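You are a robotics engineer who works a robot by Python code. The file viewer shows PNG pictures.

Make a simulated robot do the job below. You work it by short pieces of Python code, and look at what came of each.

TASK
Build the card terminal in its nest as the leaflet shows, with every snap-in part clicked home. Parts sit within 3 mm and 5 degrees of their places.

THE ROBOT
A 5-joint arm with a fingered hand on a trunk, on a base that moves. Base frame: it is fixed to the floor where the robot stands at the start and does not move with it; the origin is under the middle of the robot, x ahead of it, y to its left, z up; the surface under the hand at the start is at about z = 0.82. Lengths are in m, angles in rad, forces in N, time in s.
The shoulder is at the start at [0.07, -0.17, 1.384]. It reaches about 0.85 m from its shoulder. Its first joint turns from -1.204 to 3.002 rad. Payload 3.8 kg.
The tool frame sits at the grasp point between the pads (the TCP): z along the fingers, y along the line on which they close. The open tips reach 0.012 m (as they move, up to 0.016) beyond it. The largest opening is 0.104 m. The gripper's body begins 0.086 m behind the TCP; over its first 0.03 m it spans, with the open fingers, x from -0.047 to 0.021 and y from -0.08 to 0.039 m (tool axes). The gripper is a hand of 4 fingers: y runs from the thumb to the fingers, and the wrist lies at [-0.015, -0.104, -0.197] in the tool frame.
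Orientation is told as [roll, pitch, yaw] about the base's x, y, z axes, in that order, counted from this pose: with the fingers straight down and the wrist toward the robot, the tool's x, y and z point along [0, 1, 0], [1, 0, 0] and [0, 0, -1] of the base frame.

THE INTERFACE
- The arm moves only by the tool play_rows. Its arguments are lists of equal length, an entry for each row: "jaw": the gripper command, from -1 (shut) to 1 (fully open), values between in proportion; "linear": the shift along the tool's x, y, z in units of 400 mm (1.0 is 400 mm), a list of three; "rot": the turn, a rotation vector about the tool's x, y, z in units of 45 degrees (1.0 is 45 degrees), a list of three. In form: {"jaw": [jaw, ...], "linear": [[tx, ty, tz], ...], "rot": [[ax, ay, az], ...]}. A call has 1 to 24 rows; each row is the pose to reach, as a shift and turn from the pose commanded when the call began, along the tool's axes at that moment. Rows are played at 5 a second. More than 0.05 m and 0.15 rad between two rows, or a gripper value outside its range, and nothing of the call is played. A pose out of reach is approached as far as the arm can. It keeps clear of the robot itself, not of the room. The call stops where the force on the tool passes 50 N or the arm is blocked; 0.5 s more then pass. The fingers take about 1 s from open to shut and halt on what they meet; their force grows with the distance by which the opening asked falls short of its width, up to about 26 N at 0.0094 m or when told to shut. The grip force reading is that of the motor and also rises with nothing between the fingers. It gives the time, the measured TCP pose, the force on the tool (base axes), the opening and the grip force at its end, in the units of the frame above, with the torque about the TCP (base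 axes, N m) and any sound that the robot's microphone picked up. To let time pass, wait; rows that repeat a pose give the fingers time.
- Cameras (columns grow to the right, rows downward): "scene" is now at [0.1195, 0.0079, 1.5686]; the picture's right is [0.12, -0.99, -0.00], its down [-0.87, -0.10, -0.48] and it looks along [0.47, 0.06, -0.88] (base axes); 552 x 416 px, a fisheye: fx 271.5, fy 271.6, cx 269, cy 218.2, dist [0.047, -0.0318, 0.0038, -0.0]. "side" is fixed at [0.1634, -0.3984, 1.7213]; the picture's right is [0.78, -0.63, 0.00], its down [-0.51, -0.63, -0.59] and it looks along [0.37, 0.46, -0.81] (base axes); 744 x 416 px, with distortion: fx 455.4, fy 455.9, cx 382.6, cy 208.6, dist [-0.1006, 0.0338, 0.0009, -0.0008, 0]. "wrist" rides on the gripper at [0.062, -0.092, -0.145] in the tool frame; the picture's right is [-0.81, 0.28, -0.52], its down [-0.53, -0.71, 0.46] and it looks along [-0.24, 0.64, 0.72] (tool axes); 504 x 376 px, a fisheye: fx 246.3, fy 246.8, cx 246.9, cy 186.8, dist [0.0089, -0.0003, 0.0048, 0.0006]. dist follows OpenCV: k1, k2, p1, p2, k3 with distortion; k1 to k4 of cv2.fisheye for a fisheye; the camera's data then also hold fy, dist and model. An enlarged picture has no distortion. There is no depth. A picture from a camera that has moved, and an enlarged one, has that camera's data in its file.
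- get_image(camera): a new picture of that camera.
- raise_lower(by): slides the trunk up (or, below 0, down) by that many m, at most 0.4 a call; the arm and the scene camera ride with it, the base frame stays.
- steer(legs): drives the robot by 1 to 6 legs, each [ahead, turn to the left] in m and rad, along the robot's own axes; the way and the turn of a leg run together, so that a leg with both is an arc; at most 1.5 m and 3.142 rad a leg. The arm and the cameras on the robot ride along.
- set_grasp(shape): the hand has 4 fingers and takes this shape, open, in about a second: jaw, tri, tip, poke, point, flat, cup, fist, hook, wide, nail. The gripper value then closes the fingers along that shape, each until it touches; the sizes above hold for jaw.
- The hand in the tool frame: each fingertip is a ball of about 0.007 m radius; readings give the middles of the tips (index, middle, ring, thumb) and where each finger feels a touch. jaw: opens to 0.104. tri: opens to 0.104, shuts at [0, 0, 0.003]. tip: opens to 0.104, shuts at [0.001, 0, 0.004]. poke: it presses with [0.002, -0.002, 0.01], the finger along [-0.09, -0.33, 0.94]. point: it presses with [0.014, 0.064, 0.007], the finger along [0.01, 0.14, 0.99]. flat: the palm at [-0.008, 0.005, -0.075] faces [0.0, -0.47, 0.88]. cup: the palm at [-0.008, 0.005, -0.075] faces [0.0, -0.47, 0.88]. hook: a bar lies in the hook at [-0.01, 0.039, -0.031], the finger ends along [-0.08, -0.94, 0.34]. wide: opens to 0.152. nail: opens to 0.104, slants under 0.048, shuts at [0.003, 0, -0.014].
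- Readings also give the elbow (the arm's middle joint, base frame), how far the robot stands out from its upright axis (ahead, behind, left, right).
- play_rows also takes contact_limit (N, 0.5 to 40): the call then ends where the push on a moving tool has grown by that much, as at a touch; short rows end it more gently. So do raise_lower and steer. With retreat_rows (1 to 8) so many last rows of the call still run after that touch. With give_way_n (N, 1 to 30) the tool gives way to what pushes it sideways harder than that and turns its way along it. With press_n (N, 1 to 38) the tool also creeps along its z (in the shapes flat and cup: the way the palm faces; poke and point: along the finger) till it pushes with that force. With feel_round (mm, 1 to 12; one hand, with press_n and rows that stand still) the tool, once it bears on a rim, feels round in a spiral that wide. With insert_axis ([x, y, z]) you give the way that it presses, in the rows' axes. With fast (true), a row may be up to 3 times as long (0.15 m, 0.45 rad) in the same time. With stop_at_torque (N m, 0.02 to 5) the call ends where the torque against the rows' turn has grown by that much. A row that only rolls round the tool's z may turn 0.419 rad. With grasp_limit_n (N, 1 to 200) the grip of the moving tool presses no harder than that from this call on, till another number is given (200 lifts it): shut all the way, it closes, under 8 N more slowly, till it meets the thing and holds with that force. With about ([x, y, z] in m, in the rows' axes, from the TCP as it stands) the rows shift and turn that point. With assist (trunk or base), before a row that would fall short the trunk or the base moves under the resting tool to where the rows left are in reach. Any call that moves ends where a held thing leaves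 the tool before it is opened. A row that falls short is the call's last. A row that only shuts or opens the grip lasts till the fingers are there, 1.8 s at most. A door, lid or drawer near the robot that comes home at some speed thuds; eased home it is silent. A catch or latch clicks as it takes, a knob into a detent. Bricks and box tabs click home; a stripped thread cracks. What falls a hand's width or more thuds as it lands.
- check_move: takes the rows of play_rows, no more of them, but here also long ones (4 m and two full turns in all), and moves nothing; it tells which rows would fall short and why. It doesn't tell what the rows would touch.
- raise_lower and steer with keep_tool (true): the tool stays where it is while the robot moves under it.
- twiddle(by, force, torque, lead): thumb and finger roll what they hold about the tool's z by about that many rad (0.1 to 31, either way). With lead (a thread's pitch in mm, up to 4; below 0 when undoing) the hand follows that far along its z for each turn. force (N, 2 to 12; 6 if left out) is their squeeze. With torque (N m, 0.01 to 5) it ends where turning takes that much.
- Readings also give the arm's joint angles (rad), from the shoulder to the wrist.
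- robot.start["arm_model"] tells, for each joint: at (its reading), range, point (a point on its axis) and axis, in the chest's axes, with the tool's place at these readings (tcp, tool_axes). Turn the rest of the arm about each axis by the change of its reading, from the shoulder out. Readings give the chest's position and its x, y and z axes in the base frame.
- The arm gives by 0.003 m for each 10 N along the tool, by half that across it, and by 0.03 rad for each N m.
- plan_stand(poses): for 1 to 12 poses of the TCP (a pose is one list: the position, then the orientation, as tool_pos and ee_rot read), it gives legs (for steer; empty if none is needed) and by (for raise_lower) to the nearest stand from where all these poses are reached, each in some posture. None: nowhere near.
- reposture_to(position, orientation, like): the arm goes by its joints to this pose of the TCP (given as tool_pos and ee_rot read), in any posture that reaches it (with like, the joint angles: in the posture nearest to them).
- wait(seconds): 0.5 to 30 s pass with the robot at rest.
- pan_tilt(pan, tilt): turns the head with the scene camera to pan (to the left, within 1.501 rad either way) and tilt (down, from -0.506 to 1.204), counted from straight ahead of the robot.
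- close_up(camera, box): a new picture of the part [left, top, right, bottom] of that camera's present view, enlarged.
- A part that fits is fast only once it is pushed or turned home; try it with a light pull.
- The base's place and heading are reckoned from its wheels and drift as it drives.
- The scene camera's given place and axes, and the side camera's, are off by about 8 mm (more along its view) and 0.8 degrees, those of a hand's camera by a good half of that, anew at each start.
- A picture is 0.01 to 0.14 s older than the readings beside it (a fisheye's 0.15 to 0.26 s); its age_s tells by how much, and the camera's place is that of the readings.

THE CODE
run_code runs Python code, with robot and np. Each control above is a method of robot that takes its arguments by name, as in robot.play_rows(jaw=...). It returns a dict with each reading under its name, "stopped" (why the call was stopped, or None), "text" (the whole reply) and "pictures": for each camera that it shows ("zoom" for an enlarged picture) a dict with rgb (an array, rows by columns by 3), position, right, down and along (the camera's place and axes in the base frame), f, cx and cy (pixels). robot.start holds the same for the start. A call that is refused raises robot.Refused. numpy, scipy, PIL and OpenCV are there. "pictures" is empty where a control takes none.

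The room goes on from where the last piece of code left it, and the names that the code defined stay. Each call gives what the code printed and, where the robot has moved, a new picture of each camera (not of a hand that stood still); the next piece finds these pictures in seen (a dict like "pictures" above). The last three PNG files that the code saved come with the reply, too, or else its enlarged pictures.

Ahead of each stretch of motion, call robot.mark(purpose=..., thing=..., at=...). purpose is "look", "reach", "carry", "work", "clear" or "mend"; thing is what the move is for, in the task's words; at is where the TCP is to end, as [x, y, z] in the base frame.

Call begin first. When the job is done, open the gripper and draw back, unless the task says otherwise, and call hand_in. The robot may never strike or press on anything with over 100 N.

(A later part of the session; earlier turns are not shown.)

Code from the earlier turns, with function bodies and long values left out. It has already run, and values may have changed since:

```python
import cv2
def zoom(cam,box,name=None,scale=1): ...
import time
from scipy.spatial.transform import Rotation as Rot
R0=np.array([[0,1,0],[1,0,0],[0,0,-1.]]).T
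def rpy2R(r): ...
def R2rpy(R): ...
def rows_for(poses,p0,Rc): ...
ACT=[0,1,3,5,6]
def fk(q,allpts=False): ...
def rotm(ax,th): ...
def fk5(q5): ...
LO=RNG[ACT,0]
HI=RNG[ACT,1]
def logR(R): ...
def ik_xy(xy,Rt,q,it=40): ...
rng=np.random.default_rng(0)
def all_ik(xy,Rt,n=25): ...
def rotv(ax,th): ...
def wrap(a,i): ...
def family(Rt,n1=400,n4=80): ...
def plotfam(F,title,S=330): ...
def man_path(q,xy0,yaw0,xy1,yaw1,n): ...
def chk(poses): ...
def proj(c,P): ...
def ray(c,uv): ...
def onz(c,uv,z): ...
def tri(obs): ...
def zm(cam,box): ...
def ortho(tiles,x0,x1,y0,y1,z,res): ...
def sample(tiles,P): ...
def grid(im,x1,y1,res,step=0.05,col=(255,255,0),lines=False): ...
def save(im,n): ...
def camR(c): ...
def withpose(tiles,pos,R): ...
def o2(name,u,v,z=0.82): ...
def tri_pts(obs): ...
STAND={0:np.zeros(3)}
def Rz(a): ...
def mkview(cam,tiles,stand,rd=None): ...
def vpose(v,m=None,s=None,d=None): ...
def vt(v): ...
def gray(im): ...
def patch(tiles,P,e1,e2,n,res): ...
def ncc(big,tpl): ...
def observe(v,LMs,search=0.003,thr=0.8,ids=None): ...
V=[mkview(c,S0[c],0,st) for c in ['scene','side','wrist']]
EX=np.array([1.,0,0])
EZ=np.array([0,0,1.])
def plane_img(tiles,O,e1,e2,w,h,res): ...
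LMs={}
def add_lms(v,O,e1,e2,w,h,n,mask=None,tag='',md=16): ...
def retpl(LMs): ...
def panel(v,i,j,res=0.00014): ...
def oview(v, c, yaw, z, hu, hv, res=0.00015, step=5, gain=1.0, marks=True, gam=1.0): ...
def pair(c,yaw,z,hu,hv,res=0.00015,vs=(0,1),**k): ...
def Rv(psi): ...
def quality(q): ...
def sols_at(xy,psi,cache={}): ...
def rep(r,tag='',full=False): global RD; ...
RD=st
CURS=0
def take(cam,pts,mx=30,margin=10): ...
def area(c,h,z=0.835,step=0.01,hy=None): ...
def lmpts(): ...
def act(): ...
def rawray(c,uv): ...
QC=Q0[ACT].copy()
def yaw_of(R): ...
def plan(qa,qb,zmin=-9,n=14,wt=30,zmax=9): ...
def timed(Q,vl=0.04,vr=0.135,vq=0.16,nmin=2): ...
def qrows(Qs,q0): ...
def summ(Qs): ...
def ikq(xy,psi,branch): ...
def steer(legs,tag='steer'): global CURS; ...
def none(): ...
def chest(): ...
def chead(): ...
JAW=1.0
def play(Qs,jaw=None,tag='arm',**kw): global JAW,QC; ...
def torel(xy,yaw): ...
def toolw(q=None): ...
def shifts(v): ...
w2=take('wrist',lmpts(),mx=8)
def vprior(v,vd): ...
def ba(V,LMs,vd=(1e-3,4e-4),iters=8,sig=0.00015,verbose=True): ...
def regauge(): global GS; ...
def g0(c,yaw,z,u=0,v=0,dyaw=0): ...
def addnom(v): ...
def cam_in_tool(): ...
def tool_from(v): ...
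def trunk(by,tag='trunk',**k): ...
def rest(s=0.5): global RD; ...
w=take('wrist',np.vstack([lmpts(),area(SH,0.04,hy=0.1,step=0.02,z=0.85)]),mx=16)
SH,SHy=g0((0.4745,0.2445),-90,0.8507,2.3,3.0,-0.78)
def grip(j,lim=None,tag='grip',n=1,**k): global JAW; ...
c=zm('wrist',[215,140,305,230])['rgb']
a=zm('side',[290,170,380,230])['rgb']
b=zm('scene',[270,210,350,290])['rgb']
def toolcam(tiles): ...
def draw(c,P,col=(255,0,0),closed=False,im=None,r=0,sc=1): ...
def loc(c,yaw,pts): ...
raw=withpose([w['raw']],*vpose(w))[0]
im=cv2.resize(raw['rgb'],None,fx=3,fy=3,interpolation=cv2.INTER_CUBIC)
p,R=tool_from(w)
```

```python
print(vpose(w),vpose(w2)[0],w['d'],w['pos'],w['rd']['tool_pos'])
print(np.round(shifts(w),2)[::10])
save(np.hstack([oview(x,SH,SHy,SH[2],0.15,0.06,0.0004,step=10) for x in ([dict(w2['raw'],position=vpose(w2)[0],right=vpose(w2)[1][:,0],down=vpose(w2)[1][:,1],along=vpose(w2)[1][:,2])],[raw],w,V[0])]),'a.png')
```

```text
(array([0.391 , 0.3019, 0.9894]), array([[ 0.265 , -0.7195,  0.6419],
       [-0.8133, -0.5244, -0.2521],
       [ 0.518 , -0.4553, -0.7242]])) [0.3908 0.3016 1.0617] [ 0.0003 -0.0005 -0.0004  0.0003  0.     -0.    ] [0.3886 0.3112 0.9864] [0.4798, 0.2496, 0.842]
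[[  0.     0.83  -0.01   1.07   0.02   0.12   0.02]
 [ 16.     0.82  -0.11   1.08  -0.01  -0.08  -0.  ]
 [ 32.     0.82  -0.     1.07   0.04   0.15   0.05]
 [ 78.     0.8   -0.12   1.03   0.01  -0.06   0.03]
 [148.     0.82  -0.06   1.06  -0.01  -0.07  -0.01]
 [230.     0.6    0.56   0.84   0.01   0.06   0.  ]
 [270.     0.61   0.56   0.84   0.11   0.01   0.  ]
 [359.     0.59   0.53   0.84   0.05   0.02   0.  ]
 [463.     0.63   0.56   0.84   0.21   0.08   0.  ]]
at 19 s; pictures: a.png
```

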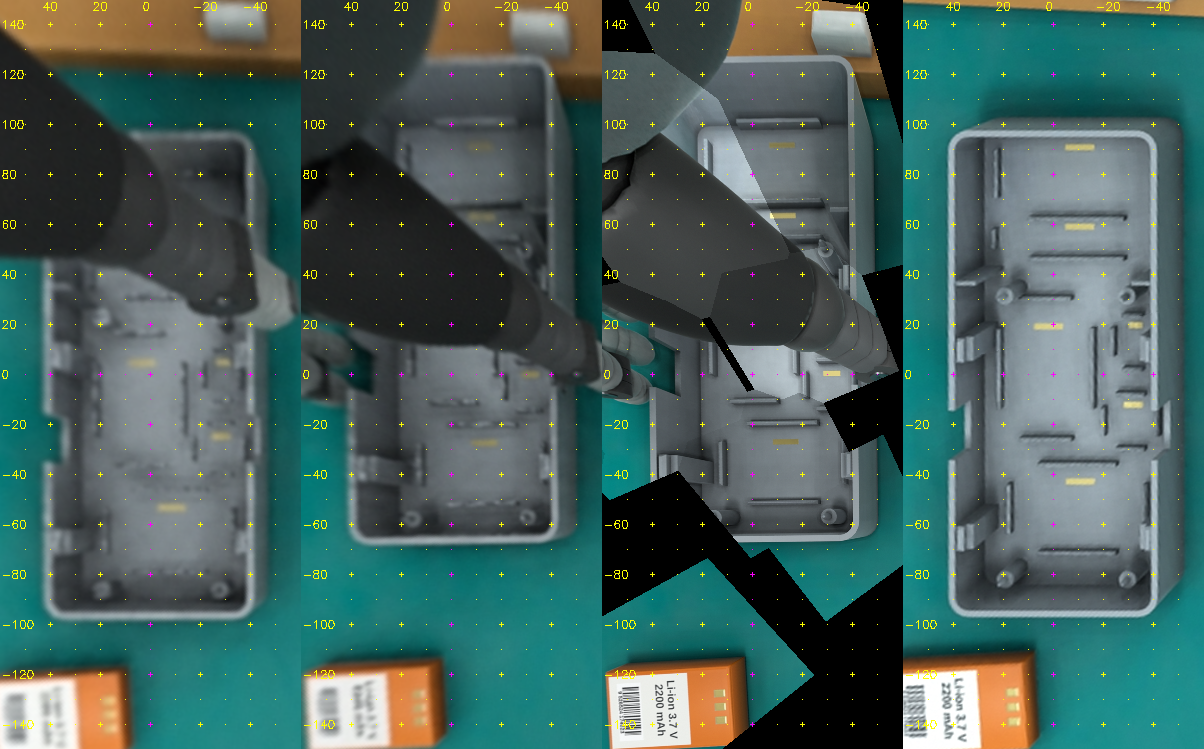

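```python
from scipy.ndimage import map_coordinates, gaussian_filter1d
def rect(u0,u1,v0,v1,z,pol=0,cut=1.0,sides='NWSE'):
    # counter-clockwise; pol=+1: inside brighter
    S={'N':((u1,v0+cut,z),(u1,v1-cut,z)),'W':((u1-cut,v1,z),(u0+cut,v1,z)),'S':((u0,v1-cut,z),(u0,v0+cut,z)),'E':((u0+cut,v0,z),(u1-cut,v0,z))}
    return [(np.array(S[k][0],float),np.array(S[k][1],float),pol) for k in sides]
def circ(u,v,z,r,pol=0,n=24,a0=0,a1=360):
    a=np.radians(np.linspace(a0,a1,n+1));P=np.c_[u+r*np.cos(a),v+r*np.sin(a),np.full(n+1,z)]
    return [(P[i],P[i+1],pol) for i in range(n)]
def samples(segs,step=1.0):
    P=[];N=[];pol=[];sid=[]
    for i,(a,b,s) in enumerate(segs):
        L=np.linalg.norm(b-a);n=max(1,int(L/step));t=(b-a)/L;nn=np.cross([0,0,1],t)
        for k in range(n):P.append(a+(b-a)*(k+0.5)/n);N.append(nn);pol.append(s);sid.append(i)
    return np.array(P)*GS[0]/1000,np.array(N),np.array(pol),np.array(sid)
def edge_meas(T,P,N,pol,search,col=None,thr=2.5):
    res=0.00005;g=np.arange(-search-0.0006,search+0.0006+1e-9,res);Tn=np.cross(N,[0,0,1])
    best=np.full(len(P),1.0);prof=np.zeros((len(P),len(g),3),np.float32);G=P[:,None]+g[None,:,None]*N[:,None]
    for c in T:
        h,w_=c['rgb'].shape[:2];uv=proj(c,G[:,[0,-1]]);s=np.maximum(np.abs(uv[...,0]-(w_-1)/2)/(w_/2-3),np.abs(uv[...,1]-(h-1)/2)/(h/2-3)).max(1)
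        m=s<best
        if not m.any(): continue
        acc=0
        for o in (-0.0003,0,0.0003):
            uv=proj(c,G[m]+o*Tn[m][:,None]).astype(np.float32);acc=acc+cv2.remap(c['rgb'].astype(np.float32),uv[...,0],uv[...,1],cv2.INTER_CUBIC)
        prof[m]=acc/3;best[m]=s[m]
    D=gaussian_filter1d(prof,3.0,axis=1,order=1)*2
    d=D@(np.array([0.4,0.4,0.2]) if col is None else np.array(col))
    sc=np.where(pol[:,None]!=0,d*pol[:,None],np.linalg.norm(D,axis=2)/1.7)
    pk=(sc[:,1:-1]>sc[:,:-2])&(sc[:,1:-1]>=sc[:,2:])&(np.abs(g[1:-1])<=search)
    s2=np.where(pk,np.sqrt(np.maximum(sc[:,1:-1],0))*np.exp(-0.5*(g[1:-1]/search)**2),-1);i=s2.argmax(1)+1;ar=np.arange(len(P))
    ok=(best<1)&(s2.max(1)>0)&(sc[ar,i]>thr*0.4)
    den=sc[ar,i-1]+sc[ar,i+1]-2*sc[ar,i];off=g[i]-res*0.5*(sc[ar,i+1]-sc[ar,i-1])/np.where(den<0,den,-1)
    return off,ok
def fit(views,segs,p,R,dof='xyc',search=(2.0,1.0,0.5),col=None,prior=None,thr=2.5,mask=None,quiet=False):
    # views: list of tile lists (posed), pose p,R of the object; dof of x y z (shift) a b c (turn about object's x,y,z)
    P0,N0,pol,sid=samples(segs);idx=['xyzabc'.index(k) for k in dof];p=np.array(p,float);R=np.array(R);tot=np.zeros(6);info=[]
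    for s in search:
        M=[]
        for T in views:
            P=p+P0@R.T;N=N0@R.T;off,ok=edge_meas(T,P,N,pol,s/1000,col,thr)
            if mask is not None: ok&=mask(T,P)
            X=P+off[:,None]*N;d=X-T[0]['position'];n=np.cross(np.cross(N0,[0,0,1])@R.T,d);n/=np.linalg.norm(n,axis=1)[:,None];n*=np.sign((n*N).sum(1))[:,None]
            M.append((P0[ok],X[ok],n[ok],sid[ok]))
        A0=np.vstack([m[0] for m in M]);X=np.vstack([m[1] for m in M]);n=np.vstack([m[2] for m in M])
        for it in range(10):
            Q=A0@R.T;r=((X-p-Q)*n).sum(1);J=np.c_[n@R,np.cross(Q,n)@R][:,idx];c=max(0.00008,s/1000*0.6*0.7**it)
            wg=1/(1+(r/c)**2)**2/0.0003**2;H=(J*wg[:,None]).T@J;b=J.T@(wg*r)
            pr=np.array([1/(prior or {}).get(k,1.0)**2 for k in dof]);dx=np.zeros(6);dx[idx]=np.linalg.solve(H+np.diag(pr),b-pr*tot[idx]);tot+=dx
            p=p+R@dx[:3];R=R@Rot.from_rotvec(dx[3:]).as_matrix()
    r=((X-p-A0@R.T)*n).sum(1);S_=np.concatenate([m[3] for m in M]);fit.last=(r,S_,np.concatenate([np.full(len(m[3]),i) for i,m in enumerate(M)]))
    if not quiet: print('fit inl %d/%d'%((np.abs(r)<0.0002).sum(),len(P0)*len(views)),'moved mm/mrad',np.round(tot*1000,2),'sd',np.round(np.sqrt(np.diag(np.linalg.inv(H+np.diag(pr))))*1000,2))
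    return p,R
def segres():
    r,S_,vi=fit.last
    for i in np.unique(vi): print([ (int(s),round(float(np.median(r[(S_==s)&(vi==i)]))*1000,2)) for s in np.unique(S_[vi==i])])
def pview(T,p,R,hu,hv,res=0.0002,segs=(),step=10,gam=1.0,z=0,c=(0,0),others=()):
    # view rectified on the object's plane z (mm); up=+u, left=+v
    nu=int(hu/1000/res);nv=int(hv/1000/res);O=p+R@(np.array([c[0],c[1],z])*GS[0]/1000);k=GS[0]
    G=O-(np.arange(-nu,nu+1)*res*k)[:,None,None]*R[:,0]-(np.arange(-nv,nv+1)*res*k)[None,:,None]*R[:,1]
    im=np.ascontiguousarray((255*(sample(T,G)/255.)**gam).astype(np.uint8));cam=T[0]['position']
    def px(X):
        d=X-cam;Y=cam+d*(((O-cam)@R[:,2])/(d@R[:,2]))[...,None];l=(Y-O)@R/k;return np.stack([nv-l[...,1]/res,nu-l[...,0]/res],-1)
    for sg,pp,RR,colr in [(segs,p,R,(255,0,0))]+list(others):
        if len(sg):
            for a in px(pp+samples(sg,max(1.0,res*1000*7))[0]@RR.T): cv2.circle(im,(int(a[0]*16),int(a[1]*16)),10,colr,-1,cv2.LINE_AA,4)
    if step:
        for a in range(-200,201,step):
            r_=int(round(nu-(a-c[0])/1000/res));c_=int(round(nv-(a-c[1])/1000/res))
            if 0<=r_<im.shape[0]: cv2.putText(im,str(a),(1,r_+4),0,0.35,(255,255,0))
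            if 0<=c_<im.shape[1]: cv2.putText(im,str(a),(c_-8,10),0,0.35,(255,255,0))
            for b in range(-200,201,step):
                cc=int(round(nv-(b-c[1])/1000/res))
                if 0<=r_<im.shape[0] and 0<=cc<im.shape[1]: cv2.drawMarker(im,(cc,r_),(255,255,0),cv2.MARKER_CROSS,2)
    return im
def rim(hu=96,hv=41,t=2.3,z=0):
    s=rect(-hu,hu,-hv,hv,z,1,9,'NS')+rect(-hu+t,hu-t,-hv+t,hv-t,z,-1,7,'NS')
    for (a,b) in [(-86,-36),(-12,86)]:
        s+=rect(a,b,-hv,hv,z,1,0,'WE')+rect(a,b,-hv+t,hv-t,z,-1,0,'WE')
    return s
SHM=rim()
T0,T1,T6=vt(V[0]),vt(V[1]),vt(V[6])
pS,RS=fit([T0,T1,T6],SHM,SH,Rz(SHy),'xyzabc');segres();print(pS,logR(RS))
save(np.hstack([pview(T,pS,RS,100,45,0.00016,z=-24,step=5) for T in (T1,T6)]),'a.png')
```

```text
fit inl 2053/2538 moved mm/mrad [0.31 0.22 0.04 8.01 1.45 0.93] sd [0.03 0.03 0.05 0.82 0.48 0.32]
[(0, -0.06), (1, -0.08), (2, 0.15), (3, 0.15), (4, -0.03), (5, -0.18), (6, 0.16), (7, 0.0), (8, -0.12), (9, -0.05), (10, 0.05), (11, 0.13)]
[(0, -0.16), (1, -0.05), (2, -0.01), (3, 0.1), (4, -0.13), (5, -0.12), (6, 0.04), (7, 0.06), (8, -0.13), (9, -0.13), (10, 0.04), (11, 0.05)]
[(0, -0.13), (1, -0.31), (2, 0.05), (3, -0.11), (4, -0.01), (5, -0.07), (6, 0.19), (7, 0.13), (8, -0.03), (9, -0.06), (10, 0.15), (11, 0.12)]
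[0.482  0.2441 0.8486] [ 0.0074 -0.0052 -1.5844]
at 19 s; pictures: a.png
```

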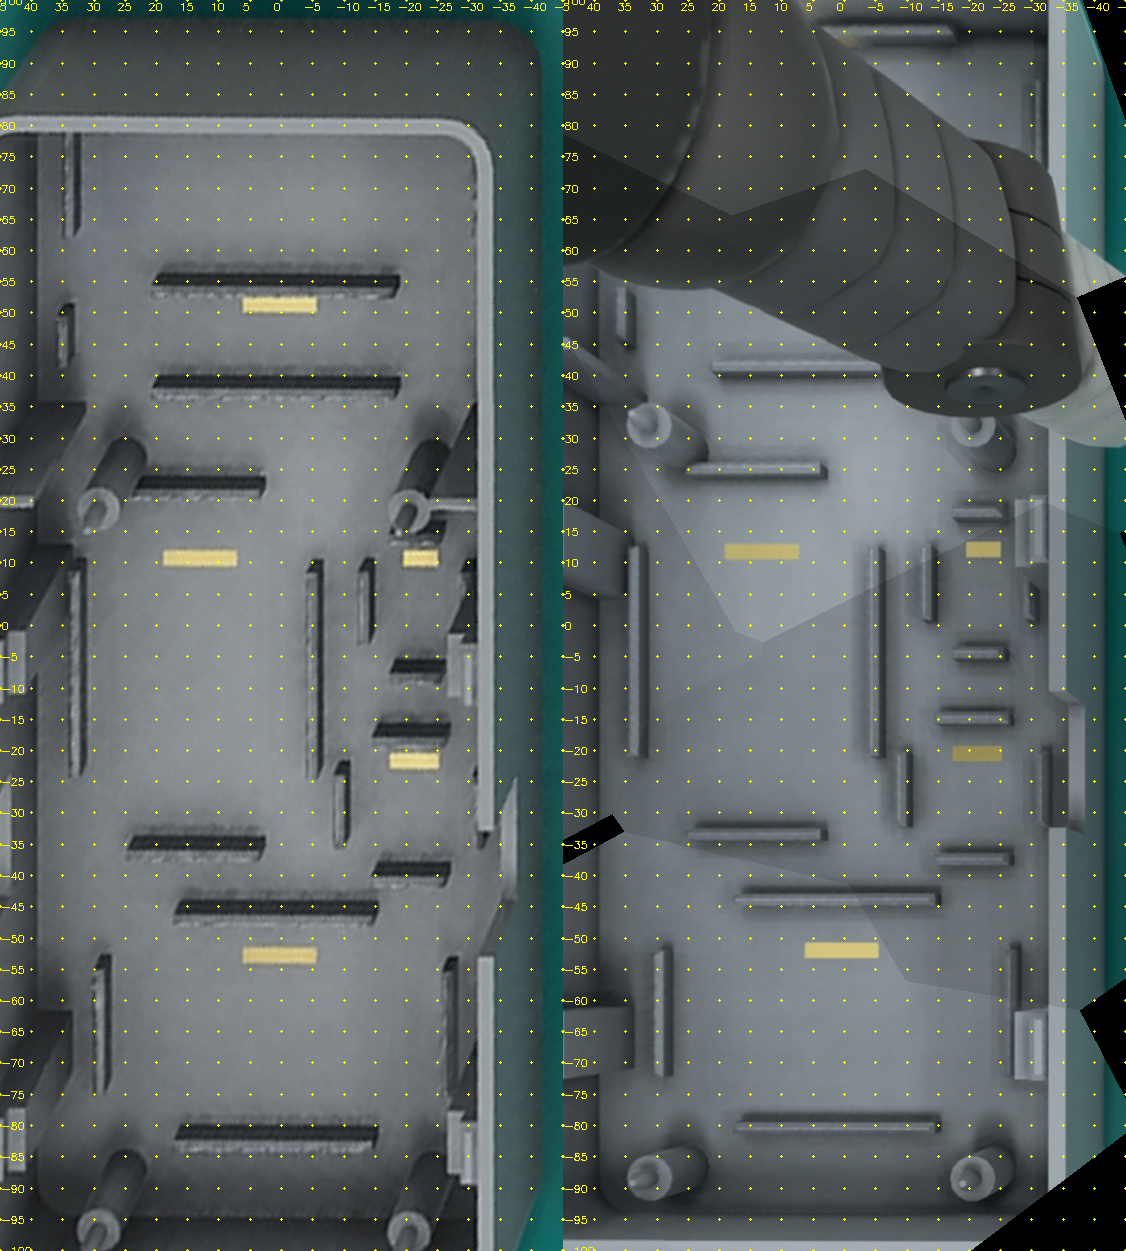

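```python
PADS=rect(10.3,12.7,7.2,18.9,-23,1,0.4)+rect(-53.3,-50.9,-5.9,5.9,-23,1,0.4)+rect(50.9,53.3,-5.9,5.9,-23,1,0.4)+rect(-22.2,-19.8,-25.3,-17.4,-23,1,0.4)
SHM=rim(95.9,40.9,2.1)+PADS*3
pS,RS=fit([T0,T1,T6],SHM,pS,RS,'xyzabc');segres()
def off(P,h=0.03,hy=None,hz=0.04):
    for L in LMs.values():
        d=L['P']-P
        if L['tag']!='leaf' and abs(d[0])<h and abs(d[1])<(hy or h): L['off']=True
off(SH,0.047,0.1)
p1,R1=fit([vt(V[9])],SHM,pS+RS@[0.030,0,0],RS,'xyc');print('before grip',p1,(p1-pS)*1000)
w=take('wrist',np.vstack([area(p1,0.04,hy=0.1,step=0.015,z=0.922),lmpts()[::3]]),mx=18);addnom(w);print(observe(w,LMs,search=0.003,thr=0.85,ids=act()));V.append(w);ks=ba(V,LMs,verbose=False)
pt,Rt=tool_from(w);print(pt,R2rpy(Rt))
p2,R2=fit([vt(w)],SHM,p1+[0,0,0.074],R1,'xyzabc',search=(5,3,2,1,0.5));print(p2,R2.T@EZ,np.degrees(np.arctan2(R2[1,0],R2[0,0])));print('in tool',Rt.T@(p2-pt))
save(pview(vt(w),p2,R2,105,50,0.00025,SHM),'a.png')
```

```text
fit inl 1736/3306 moved mm/mrad [-0.04 -0.19  0.05  0.73 -2.94 -0.53] sd [0.03 0.02 0.04 0.93 0.55 0.34]
[(0, -0.27), (1, -0.23), (2, 0.14), (3, 0.16), (4, -0.31), (5, -0.07), (6, 0.07), (7, 0.31), (8, -0.32), (9, -0.0), (10, 0.04), (11, 0.36), (12, 0.03), (13, 0.24), (14, -0.12), (15, -0.14), (16, -0.25), (17, 0.03), (18, 0.23), (19, 0.11), (20, 0.02), (21, -0.31), (22, -0.09), (23, 0.31), (24, -0.36), (25, 0.27), (26, 0.3), (27, -0.17), (28, 0.03), (29, 0.24), (30, -0.12), (31, -0.14), (32, -0.25), (33, 0.03), (34, 0.23), (35, 0.11), (36, 0.02), (37, -0.31), (38, -0.09), (39, 0.31), (40, -0.36), (41, 0.27), (42, 0.3), (43, -0.17), (44, 0.03), (45, 0.24), (46, -0.12), (47, -0.14), (48, -0.25), (49, 0.03), (50, 0.23), (51, 0.11), (52, 0.02), (53, -0.31), (54, -0.09), (55, 0.31), (56, -0.36), (57, 0.27), (58, 0.3), (59, -0.17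)]
[(0, -0.35), (1, -0.2), (2, -0.13), (3, 0.06), (4, -0.41), (5, -0.02), (6, -0.05), (7, 0.36), (8, -0.35), (9, -0.05), (10, 0.01), (11, 0.32), (12, -0.02), (13, 0.2), (14, -0.03), (15, -0.3), (16, -0.0), (17, -0.1), (18, -0.04), (19, 0.11), (20, 0.04), (21, -0.04), (22, -0.0), (23, 0.11), (24, -0.05), (25, 0.09), (26, -0.01), (27, -0.01), (28, -0.02), (29, 0.2), (30, -0.03), (31, -0.3), (32, -0.0), (33, -0.1), (34, -0.04), (35, 0.11), (36, 0.04), (37, -0.04), (38, -0.0), (39, 0.11), (40, -0.05), (41, 0.09), (42, -0.01), (43, -0.01), (44, -0.02), (45, 0.2), (46, -0.03), (47, -0.3), (48, -0.0), (49, -0.1), (50, -0.04), (51, 0.11), (52, 0.04), (53, -0.04), (54, -0.0), (55, 0.11), (56, -0.05), (57, 0.09), (58, -0.01), (59, -0.01)]
[(0, -0.07), (1, -0.41), (2, 0.27), (3, -0.02), (4, -0.29), (5, 0.02), (6, 0.07), (7, 0.42), (8, -0.22), (9, 0.01), (10, 0.13), (11, 0.39), (12, -0.01), (13, 0.06), (14, -0.03), (15, -0.2), (16, -0.13), (17, -0.21), (18, 0.05), (19, 0.26), (20, -0.08), (22, 0.16), (24, -0.39), (25, 0.03), (26, 0.34), (27, -0.02), (28, -0.01), (29, 0.06), (30, -0.03), (31, -0.2), (32, -0.13), (33, -0.21), (34, 0.05), (35, 0.26), (36, -0.08), (38, 0.16), (40, -0.39), (41, 0.03), (42, 0.34), (43, -0.02), (44, -0.01), (45, 0.06), (46, -0.03), (47, -0.2), (48, -0.13), (49, -0.21), (50, 0.05), (51, 0.26), (52, -0.08), (54, 0.16), (56, -0.39), (57, 0.03), (58, 0.34), (59, -0.02)]
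fit inl 293/1102 moved mm/mrad [ 0.11 -0.15  0.    0.    0.   11.57] sd [0.04 0.03 0.49]
before grip [0.4813 0.214  0.8487] [ -0.578  -30.1087   0.0435]
91
[0.4806 0.2416 0.9163] [-0.0006 -0.0019 -0.0127]
fit inl 271/1102 moved mm/mrad [ 0.96 -1.75  1.08 25.54  9.62 12.52] sd [0.04 0.09 0.16 3.31 2.   1.2 ]
[0.4795 0.213  0.9238] [-0.0078  0.0344  0.9994] -89.42879203632438
in tool [-0.0286 -0.0006 -0.0074]
at 19 s; pictures: a.png
```

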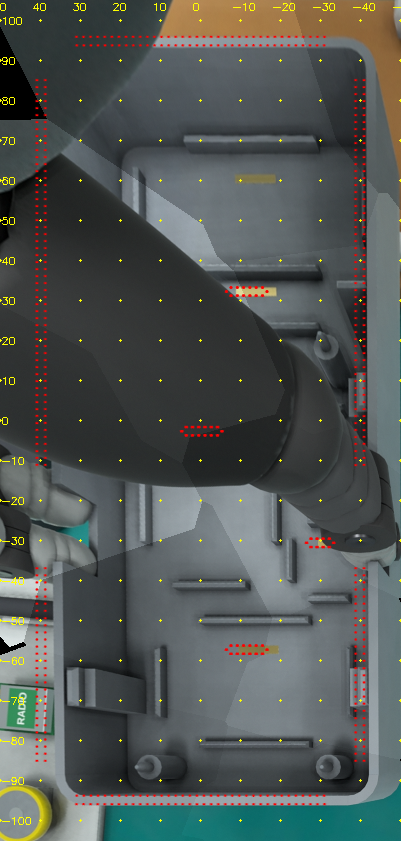

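```python
SHM=rim(96.1,41.05,2.4)+PADS*2
def inl(): return int((np.abs(fit.last[0])<0.00025).sum())
Tw=vt(w);res=[]
for a in (-0.16,-0.12,-0.08,-0.04):
    Rr=R2@rotm(EX,a);pp=p2+R2@[0,-0.041,0]-Rr@[0,-0.041,0]
    q_=fit([Tw],SHM,pp,Rr,'xyzabc',search=(3,2,1,0.5),quiet=True);res.append((inl(),q_));print(a,inl())
p2,R2=max(res,key=lambda x:x[0])[1];print(p2,'up in obj',R2.T@EZ,np.degrees(np.arctan2(R2[1,0],R2[0,0])));print('in tool',Rt.T@(p2-pt))
save(pview(Tw,p2,R2,105,50,0.00025,SHM),'a.png')
```

```text
-0.16 264
-0.12 241
-0.08 392
-0.04 395
[0.4789 0.2133 0.9227] up in obj [ 0.0052 -0.0297  0.9995] -89.33551481999702
in tool [-0.0284 -0.0013 -0.0063]
at 19 s; pictures: a.png
```

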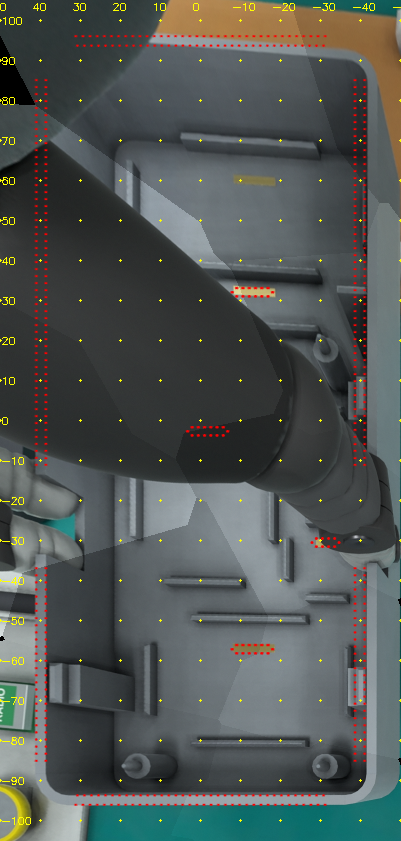

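```python
def mfit(views,segs,p,R,dof,n=30,sp=0.002,sr=0.04,search=(3,2,1,0.5),rounds=2,**k):
    best=(-1,p,R);idx=['xyzabc'.index(c) for c in dof]
    for rd in range(rounds):
        p0_,R0_=best[1:]
        for i in range(n):
            d=np.zeros(6);d[idx]=(rng.normal(size=6)*[sp,sp,sp,sr,sr/2,sr/2])[idx]*(i>0)/(1+rd)
            try: q_=fit(views,segs,p0_+R0_@d[:3],R0_@Rot.from_rotvec(d[3:]).as_matrix(),dof,search=search,quiet=True,**k)
            except Exception as e: continue
            if inl()>best[0]: best=(inl(),)+q_
    return fit(views,segs,best[1],best[2],dof,search=(0.5,0.4),**k)
t0=time.time();p2,R2=mfit([Tw],SHM,p2,R2@rotm(EX,0.04),'xyzabc');print(time.time()-t0)
print(p2,'up in obj',R2.T@EZ,np.degrees(np.arctan2(R2[1,0],R2[0,0])));print('in tool',Rt.T@(p2-pt))
save(pview(Tw,p2,R2,105,50,0.00025,SHM),'a.png')
```

```text
fit inl 510/1018 moved mm/mrad [-0.   -0.    0.   -0.08  0.08  0.03] sd [0.04 0.08 0.15 3.29 2.01 0.7 ]
27.98603320121765
[0.4767 0.2132 0.9225] up in obj [0.0039 0.0342 0.9994] -89.3757555378689
in tool [-0.0284 -0.0034 -0.0062]
at 19 s; pictures: a.png
```

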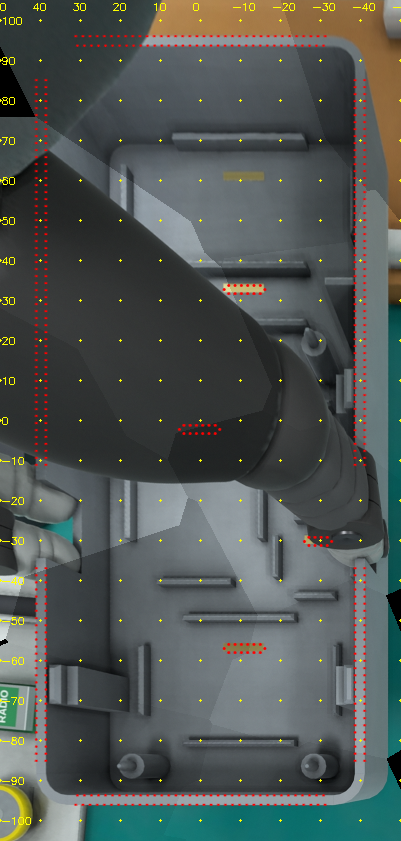

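```python
def hd(R): return np.arctan2(R[1,0],R[0,0])
def wrapa(a): return (a+np.pi)%(2*np.pi)-np.pi
def nest(): return g0((0.51,0.0445),-3.3,0.8327,-0.45,-3.03,-0.24)
RAILX=0.06
def drive(xy,xrel,railx=None):
    c,_=chest();h=chead();NP,Ny=nest();hr=Ny+np.pi/2
    lat=(c[0]-(RAILX if railx is None else railx))*np.cos(Ny)+(c[1]-0.045)*np.sin(Ny)   # + : too near the bench
    s=torel(xy,0)[0][0]-xrel
    th=wrapa(hr-h)+np.clip(np.sign(s)*lat/0.5,-0.03,0.03)
    if abs(th)<0.012 or abs(s)<0.05: th=0.0
    for _ in range(3):
        e=c[:2]+s*np.array([np.cos(h+th/2),np.sin(h+th/2)]);s+=(np.array(xy[:2])-e)@[np.cos(h+th),np.sin(h+th)]-xrel
    print('drive %.3f turn %.3f lat %.3f'%(s,th,lat))
    return steer([[float(s),float(th)]])
def look(cam='wrist',pts=None,mx=14,search=0.004,keep=True,lm=True):
    P=[lmpts()] if lm else []
    v=take(cam,np.vstack(P),mx=mx if pts is None else max(5,mx//2)) if lm else None
    if pts is not None:
        v2=take(cam,pts,mx=mx)
        if v is None: v=v2
        else: v['tiles']=v2['tiles']+v['tiles']
    if cam=='wrist': addnom(v)
    if lm:
        V.append(v);n=observe(v,LMs,search=search,thr=0.85,ids=act());ba(V,LMs,verbose=False,iters=7)
        n2=observe(v,LMs,search=0.0016,thr=0.85,ids=act());ba(V,LMs,verbose=False,iters=6)
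        r=np.array(list(v['res'].values()));print(cam,'matches',n,n2,'good',(r<0.0002).sum(),'d',np.round(v['d']*1000,1),'stand',np.round(STAND[CURS]*1000,1))
    return v
def tool_for(held,local,xy,yaw):
    # tool xy and yaw (upright) that put the held part's point `local` over xy with heading yaw; also that point's z above the TCP
    po,Ro=held;ty=yaw-hd(R0@Ro);Rt=Rv(ty);d=Rt@(po+Ro@(np.array(local)*GS[0]/1000))
    return np.array(xy[:2])-d[:2],ty,d[2]
def swing(xy,yaw,branch,jaw=None,zmin=0.895,go=True):
    rel,psi=torel(xy,yaw);qb=ikq(rel,wrapa(psi),branch);assert qb is not None and np.all(qb>LO) and np.all(qb<HI),qb
    cz=chest()[0][2];Qs=timed(plan(QC,qb));P=summ(Qs);print('goal rel',rel,'psi %.1f'%np.degrees(wrapa(psi)),qb,'z %.3f'%(P[-1,2]+cz),'zmin %.3f'%(P[:,2].min()+cz),'slope',quality(qb)[1])
    if not go: return Qs
    assert P[:,2].min()+cz>=min(zmin,toolw()[0][2]-0.002)
    return play(Qs,jaw)
HELD=(Rt.T@(p2-pt),Rt.T@R2)
NP,Ny=nest();xy,ty,dz=tool_for(HELD,(0,0,-26),NP,Ny);print(NP,np.degrees(Ny),xy,np.degrees(ty),dz)
robot.mark(purpose='carry',thing='bottom shell',at=[xy[0],xy[1],NP[2]-dz])
drive(xy,0.33);rest();v=look('scene',search=0.01)
NP,Ny=nest();xy,ty,dz=tool_for(HELD,(0,0,-26),NP,Ny)
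swing(xy,ty,'fan');none()
```

```text
[0.514  0.0411 0.8311] -3.5911524223243707 [0.4858 0.0461] 85.05397145321777 -0.02012511918054494
drive -0.252 turn -0.027 lat 0.003
steer t=21.4 pos [0.4755, -0.0156, 0.9158] rot [-0.002, -0.001, -0.026] F [-0.2, -0.1, -1.0] M [0.01, 0.0, 0.01] w 0.0717 g 12.2 | touch: [[0.0073, 0.0392, 0.0057], [-0.0109, 0.0389, 0.0045], [-0.0279, 0.0387, -0.0002], [-0.0053, -0.044, 0.0104]]
  odo [0.0498, -0.2569, 1.516] chest [0.0509, -0.2546, 1.3846] q [-0.492, 0.716, 0.0, 2.159, 0.0, -1.756, 1.862]
rest [0.4746, -0.0164, 0.9164] w 0.0718 g 12.2 ['mean force: [-0.51, 0.57, -0.65]', 'touch: [[0.0069, 0.0393, 0.0058], [-0.0107, 0.0391, 0.0037], [-0.0278, 0.0387, 0.0004], [-0.0054, -0.0445, 0.0106]]']
scene matches 235 235 good 210 d [ 1.1 -1.   0.7 -0.   0.1  0.1] stand [ -1.5  -0.2 -11.1]
14 rows; min [ 0.262  -0.4219 -0.4823] max [ 0.3323 -0.4106 -0.4593] tilt 0.1
goal rel [ 0.3323 -0.4176] psi -1.1 [-0.9238  1.448   1.9455 -0.3861  1.4633] z 0.924 zmin 0.901 slope [0.8134 0.3539]
arm t=25.3 pos [0.4858, 0.0512, 0.9264] rot [-0.001, -0.001, 1.495] F [0.6, 0.0, -0.8] M [-0.03, 0.02, 0.01] w 0.0716 g 12.2 | touch: [[0.0068, 0.0389, 0.0062], [-0.0109, 0.0394, 0.0035], [-0.028, 0.0391, -0.0004], [-0.005, -0.0445, 0.0113]] | joints allow a turn about the tool's z of: [0.0, 0.0]
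  dq [-1.  4.  4. -7.  3.] chest z 1.3847
at 25 s; pictures: scene, wrist, side
```

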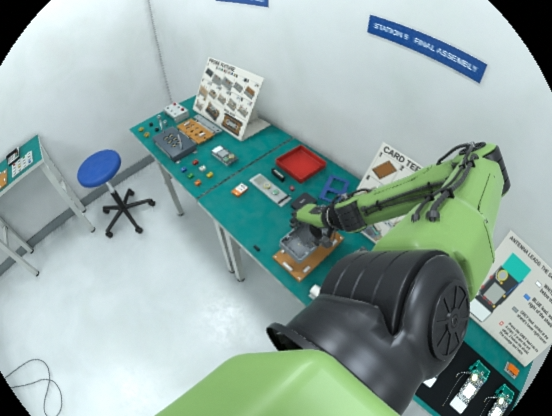

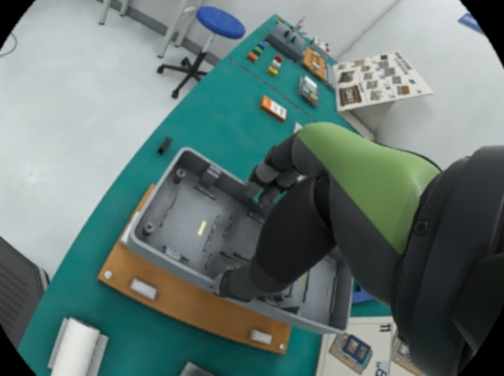

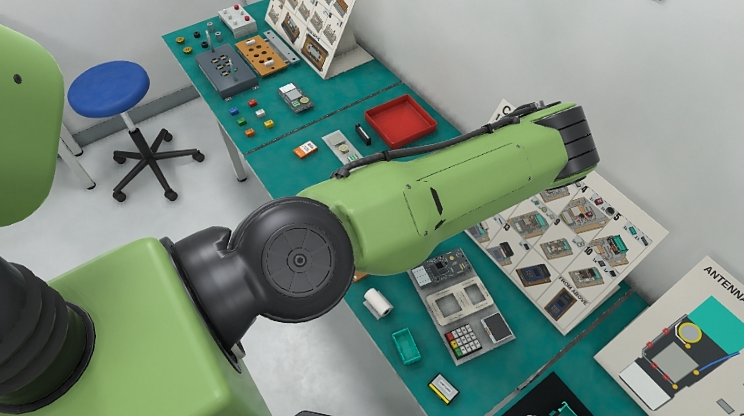

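```python
trunk(-0.061);rest()
w=look('wrist',area(NP,0.1,hy=0.05,step=0.02,z=0.86),mx=14,search=0.005);v=look('scene',mx=8)
ba(V,LMs);regauge()
pt,Rt=tool_from(w);print('tool',pt,R2rpy(Rt),'cmd',toolw()[0],R2rpy(toolw()[1]))
Tw=vt(w);p2,R2=fit([Tw],SHM,pt+Rt@HELD[0],Rt@HELD[1],'xyzabc',search=(1.5,1,0.5))
NP,Ny=nest();RN=Rz(Ny);print('bottom centre in nest',RN.T@(p2+R2@[0,0,-0.0263]-NP)*1000,'yaw',np.degrees(hd(R2)-Ny),'up',R2.T@EZ)
NM=rect(-108.6,108.6,-57.6,57.6,0,1)+sum([circ(a,b,1.2,3.6,1,12) for a in (-101.4,101.4) for b in (-50.1,50.1)],[])
save(np.hstack([pview(Tw,p2,R2,112,62,0.00025,SHM),pview(Tw,NP,RN,112,62,0.00025,NM)]),'a.png')
```

```text
trunk t=26.6 pos [0.4866, 0.0528, 0.865] rot [-0.001, -0.001, 1.495] F [0.0, 0.5, -1.0] M [0.01, 0.01, 0.01] w 0.0716 g 12.3 | touch: [[0.0062, 0.0385, 0.0064], [-0.0111, 0.0395, 0.0041], [-0.0282, 0.0385, -0.0003], [-0.0056, -0.044, 0.0109]]
  chest z 1.3244 moved -0.0603 dq [ 1.  2.  4. -5.  1.]
rest [0.4868, 0.0529, 0.8649] w 0.0721 g 12.0 ['mean force: [-0.11, 0.04, -0.57]', 'touch: [[0.0068, 0.0391, 0.0056], [-0.011, 0.0396, 0.004], [-0.0265, 0.0398, 0.0007], [-0.0069, -0.0443, 0.0115]]']
wrist matches 30 30 good 27 d [-1.4 -0.5  0.3 -0.2 -0.   0.1] stand [ -1.6  -1.4 -11.6]
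scene matches 137 140 good 123 d [-0.1 -0.4 -0.3 -0.8 -0.8  0.4] stand [ -1.    0.2 -11.6]
[(322, 0.093), (308, 0.088), (184, 0.028), (318, 0.131), (175, 0.051), (33, 0.058), (95, 0.04), (212, 0.046), (89, 0.042), (84, 0.052), (244, 0.062), (91, 0.028), (235, 0.086), (30, 0.037), (140, 0.079)]
scene [  2.9  -4.1   6.8  12.1  -8.6 -11.3] +- [0.9 1.4 2.  1.  1.8 2.5]
side [-3.9  4.9 -2.2 -0.7 -4.7 -2.2] +- [0.7 1.4 1.9 1.  1.9 2.5]
wrist [ 0.   3.4 -1.3  5.8 -2.8 -1.2] +- [1.5 1.2 1.6 1.5 1.4 2. ]
gauge s 1.0095 rot [-3.2671 -0.2623 -2.0801] shift [ 6.5257 -1.1825  1.33  ] rms [0.3148 0.2947 0.5909]
tool [0.4856 0.0464 0.8651] [ 0.0001 -0.0007  1.4824] cmd [0.4849 0.0467 0.865 ] [ 0.0003 -0.      1.484 ]
fit inl 318/1018 moved mm/mrad [ -0.4    0.65   2.95 -61.55  -0.94  11.93] sd [ 0.05  0.31  0.46 10.61  5.95  1.91]
bottom centre in nest [-2.3695  0.0753 13.7384] yaw 0.689301443378373 up [ 0.0033 -0.0281  0.9996]
at 27 s; pictures: scene, wrist, side, a.png
```

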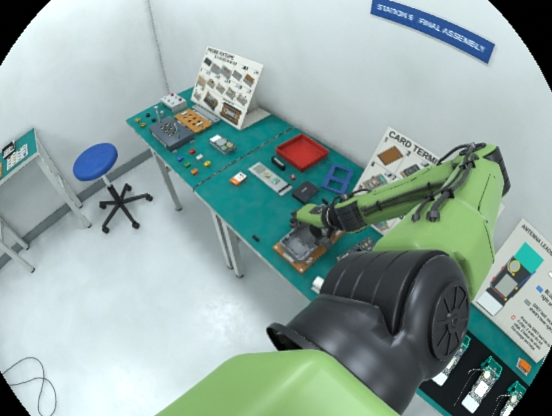

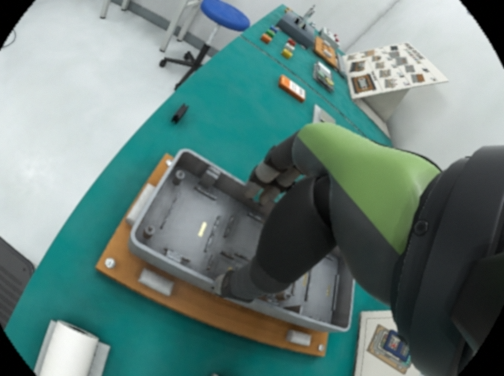

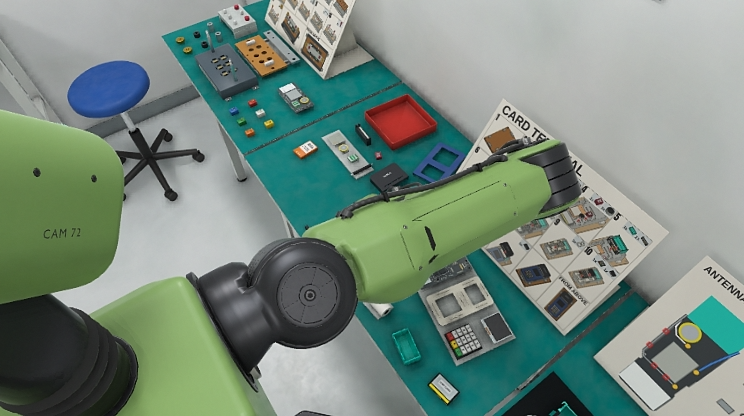

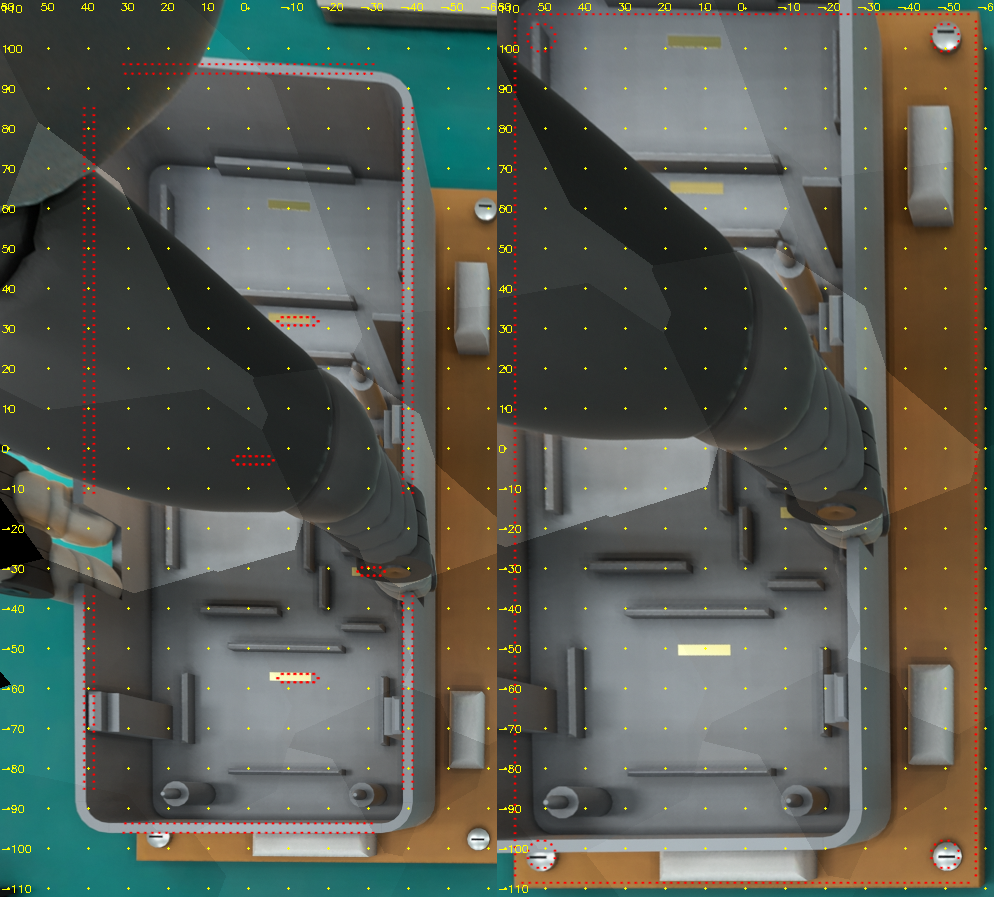

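```python
p2,R2=mfit([Tw],SHM,pt+Rt@HELD[0]+Rt@[0,0.002,0],Rt@HELD[1],'xyzabc',n=15,sr=0.02,sp=0.0015)
def incam(v,p,R): pc,Rc=vpose(v);return Rc.T@(p-pc),Rc.T@R
def fromcam(v,H): pc,Rc=vpose(v);return pc+Rc@H[0],Rc@H[1]
def held_tool(H): pc,Rc=cam_in_tool();return pc+Rc@H[0],Rc@H[1]
HC=incam(w,p2,R2)
print('bottom centre in nest',RN.T@(p2+R2@[0,0,-0.0263]-NP)*1000,'yaw',np.degrees(hd(R2)-Ny),'up',R2.T@EZ)
pn,Rn=fit([Tw],NM,NP,RN,'xyc',search=(1,0.5))
save(pview(Tw,p2,R2,112,62,0.0003,SHM),'a.png')
```

```text
fit inl 582/1018 moved mm/mrad [ 0.    0.   -0.    0.04 -0.02 -0.01] sd [0.04 0.08 0.15 3.43 2.12 0.7 ]
bottom centre in nest [-2.178   2.5636 13.3496] yaw 0.5092997606184627 up [0.014  0.0331 0.9994]
fit inl 274/704 moved mm/mrad [ 0.52 -0.7   0.    0.    0.    0.89] sd [0.05 0.03 0.37]
at 27 s; pictures: a.png
```

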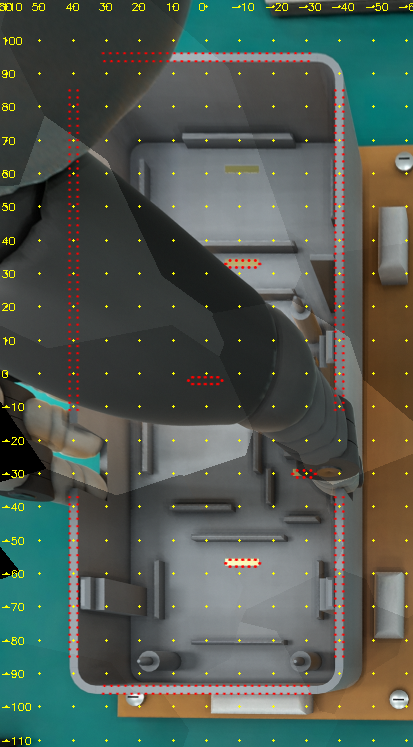

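```python
def zoff():
    A=np.array(RD['chest axes']).T;a=(A.T@(np.array(RD['tool_pos'])-RD['chest position'])-fk5(QC)[0])[2]
    b=(fk5(np.array(RD['joint angles'])[ACT])[0]-fk5(QC)[0])[2];return (a+b)/2
def nudge(dxy,dyaw=0.0,pivot=None,jaw=None,fixz=0.0,go=True,**kw):
    global QC,JAW
    p,R=toolw();ty=yaw_of(R)+dyaw;xy=p[:2]+np.array(dxy[:2])
    if pivot is not None: xy=xy+((Rz(dyaw)-np.eye(3))@np.r_[np.array(pivot[1][:2])-np.array(pivot[0][:2]),0])[:2]
    rel,psi=torel(xy,ty);qb,z,_=ik_xy(rel,Rv(psi),QC,60);dz=z-fk5(QC)[0][2]
    print('nudge',np.round((xy-p[:2])*1000,2),'yaw %.2f'%np.degrees(dyaw),'dz %.2f'%(dz*1000))
    if not go: return dz
    assert np.all(qb>LO) and np.all(qb<HI)
    n=max(1,int(np.ceil(max(np.linalg.norm(xy-p[:2])/0.012,abs(dz)/0.012,abs(dyaw)/0.06))))
    Qs=[ik_xy(fk5(QC)[0][:2]*(1-s)+rel*s,Rv(yaw_of(fk5(QC)[1])+s*wrapa(psi-yaw_of(fk5(QC)[1]))),QC,60)[0] for s in np.arange(1,n+1)/n]
    p0,R0_=fk5(QC)[:2];lin,rot=rows_for([(fk5(q)[0]-[0,0,fixz*(i+1)/n],fk5(q)[1]) for i,q in enumerate(Qs)],p0,R0_)
    j1=JAW if jaw is None else jaw
    r=rep(robot.play_rows(jaw=np.linspace(JAW,j1,n+1)[1:].tolist(),linear=lin,rot=rot,**kw),'nudge');QC=qb;JAW=j1
    print('  dq',np.round((np.array(r['joint angles'])[ACT]-QC)*1000));return dz-fixz
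B=p2+R2@[0,0,-0.0263];print('zoff',zoff())
dz=nudge(NP-B,Ny-hd(R2),pivot=(B,pt),fixz=0.001)
h=B[2]-NP[2]+dz;print('gap',h)
trunk(-(h+0.0015),contact_limit=6);rest()
w=look('wrist',area(NP,0.1,hy=0.05,step=0.02,z=0.857),mx=14,search=0.003);regauge();NP,Ny=nest();RN=Rz(Ny)
Tw=vt(w);p2,R2=mfit([Tw],SHM,*fromcam(w,HC),'xyzabc',n=10,sr=0.02,sp=0.001,rounds=1)
print('bottom centre in nest',RN.T@(p2+R2@[0,0,-0.0263]-NP)*1000,'yaw',np.degrees(hd(R2)-Ny),'up',R2.T@EZ)
save(pview(Tw,p2,R2,112,62,0.0003,SHM),'a.png')
```

```text
zoff 0.00020334733965840512
nudge [ 2.04 -2.45] yaw -0.51 dz -2.39
nudge t=27.9 pos [0.4878, 0.0495, 0.8616] rot [-0.001, 0.001, 1.493] F [-0.1, 0.1, -0.2] M [0.03, 0.03, 0.0] w 0.072 g 12.3 | touch: [[0.0072, 0.0389, 0.0061], [-0.0112, 0.0384, 0.0043], [-0.0266, 0.0398, 0.0], [-0.0056, -0.0438, 0.0104]] | joints allow a turn about the tool's z of: [0.0, -0.349]
  dq [-2.  3.  1.  2. -3.]
gap 0.009958102580216899
trunk t=29.4 pos [0.4892, 0.049, 0.8543] rot [0.001, 0.001, 1.495] F [0.0, 0.9, 0.4] M [0.02, 0.03, 0.05] w 0.0702 g 11.7 | touch: [[0.007, 0.0378, 0.0059], [-0.0106, 0.039, 0.0042], [-0.027, 0.0387, -0.0004], [-0.0049, -0.0457, 0.0116]] | stopped: the force on the tool changed by as much as was asked; the commanded pose is now the measured one
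  chest z 1.3162 moved -0.0082 dq [-2.  7.  1.  4. -0.]
rest [0.489, 0.0492, 0.8544] w 0.0698 g 11.8 ['mean force: [0.0, 0.32, -0.51]', 'touch: [[0.0075, 0.0375, 0.0069], [-0.0109, 0.0388, 0.0044], [-0.0273, 0.039, -0.0001], [-0.0051, -0.0445, 0.0112]]']
wrist matches 21 19 good 15 d [-0.5  0.6  1.4  0.2  0.  -0.2] stand [ -0.9   0.3 -12.2]
gauge s 1.0097 rot [-3.3149 -0.7692 -2.0179] shift [ 6.603  -1.1446  1.7832] rms [0.3714 0.3432 0.7102]
fit inl 616/1018 moved mm/mrad [-0.    0.   -0.    0.01  0.01 -0.  ] sd [0.03 0.08 0.15 3.18 1.95 0.67]
bottom centre in nest [-1.2856 -0.8418  2.9026] yaw -0.2225183888502199 up [0.0038 0.0309 0.9995]
at 30 s; pictures: scene, wrist, side, a.png
```

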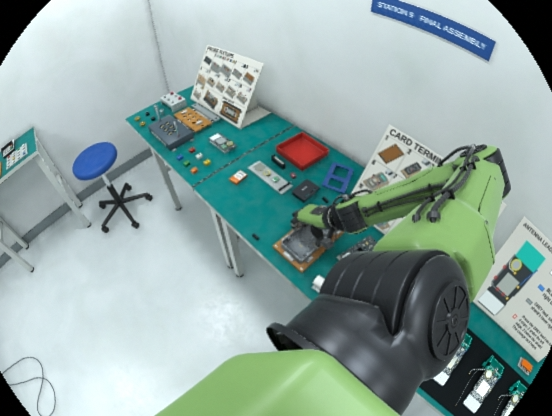

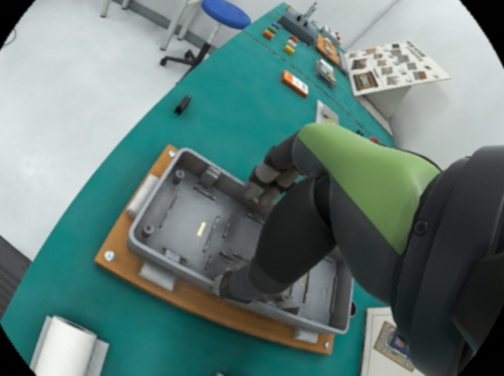

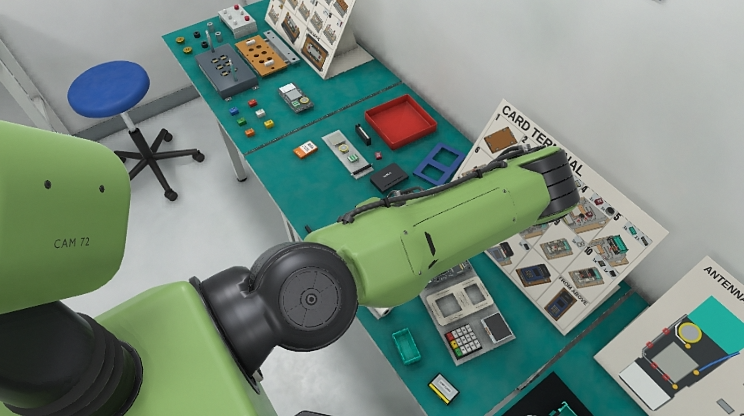

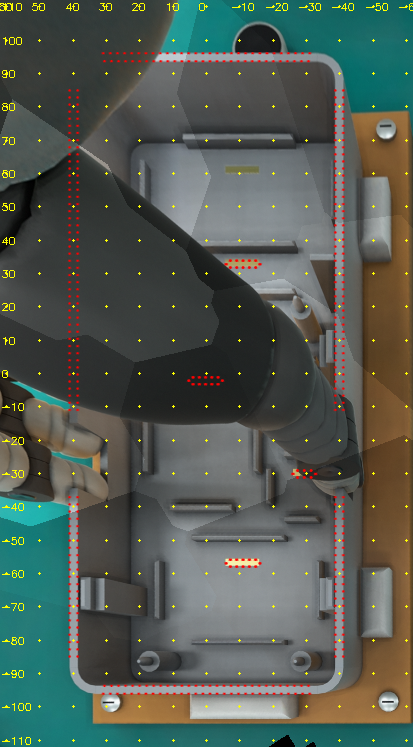

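```python
def sync():
    global QC
    QC=np.array(RD['joint angles'])[ACT].copy()
sync()
robot.mark(purpose='clear',thing='bottom shell',at=[0.489,0.047,0.915])
grip(1);trunk(0.06);rest()
w=look('wrist',area(NP,0.1,hy=0.05,step=0.02,z=0.857),mx=14,search=0.003);v=look('scene',area(NP,0.1,hy=0.05,step=0.02,z=0.857),mx=8);regauge();NP,Ny=nest();RN=Rz(Ny)
Tw=vt(w);Tv=vt(v);p2,R2=mfit([Tw,Tv],SHM,NP+[0,0,0.0263],RN,'xyzabc',n=6,sr=0.01,sp=0.001,rounds=1)
print('bottom centre in nest',RN.T@(p2+R2@[0,0,-0.0263]-NP)*1000,'yaw',np.degrees(hd(R2)-Ny),'up',R2.T@EZ)
save(np.hstack([pview(T,p2,R2,112,62,0.0003,SHM) for T in (Tw,Tv)]),'a.png')
```

```text
grip t=31.2 pos [0.4889, 0.0491, 0.8545] rot [-0.001, -0.001, 1.495] F [0.3, -0.8, -0.2] M [-0.01, 0.01, -0.02] w 0.0977 g 0.0 | mean force: [-0.01, 0.22, 0.15] | joints allow a turn about the tool's z of: [0.0, -0.349]
  tips [[6.3, 56.5, 3.2], [-10.3, 58.2, 4.1], [-27.7, 58.8, 0.4], [-0.1, -59.7, 1.1]]
trunk t=32.9 pos [0.489, 0.0493, 0.9124] rot [-0.001, -0.003, 1.495] F [-0.2, -0.1, -1.3] M [-0.01, -0.02, 0.02] w 0.0969 g 0.1 
  chest z 1.3754 moved 0.0592 dq [ 1. -5.  0.  0. -4.]
rest [0.4888, 0.0495, 0.9128] w 0.0969 g 0.0 ['mean force: [-0.22, -0.06, 0.1]']
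wrist matches 71 67 good 62 d [ 0.4 -0.7  0.5 -0.4 -0.5  1. ] stand [ -1.    0.4 -12. ]
scene matches 124 123 good 111 d [-0.2 -0.8 -0.  -0.3 -0.5  0.3] stand [ -0.7   0.8 -12. ]
gauge s 1.0098 rot [-3.033  -1.4717 -1.9848] shift [ 6.8292 -0.9657  2.509 ] rms [0.3694 0.3518 0.6992]
fit inl 1092/2036 moved mm/mrad [-0.   -0.    0.   -0.02  0.02 -0.02] sd [0.03 0.03 0.07 1.29 0.57 0.34]
bottom centre in nest [-1.4183 -1.3461  1.3768] yaw 0.08946318323208924 up [-0.0017  0.0036  1.    ]
at 53 s; pictures: scene, wrist, side, a.png
```

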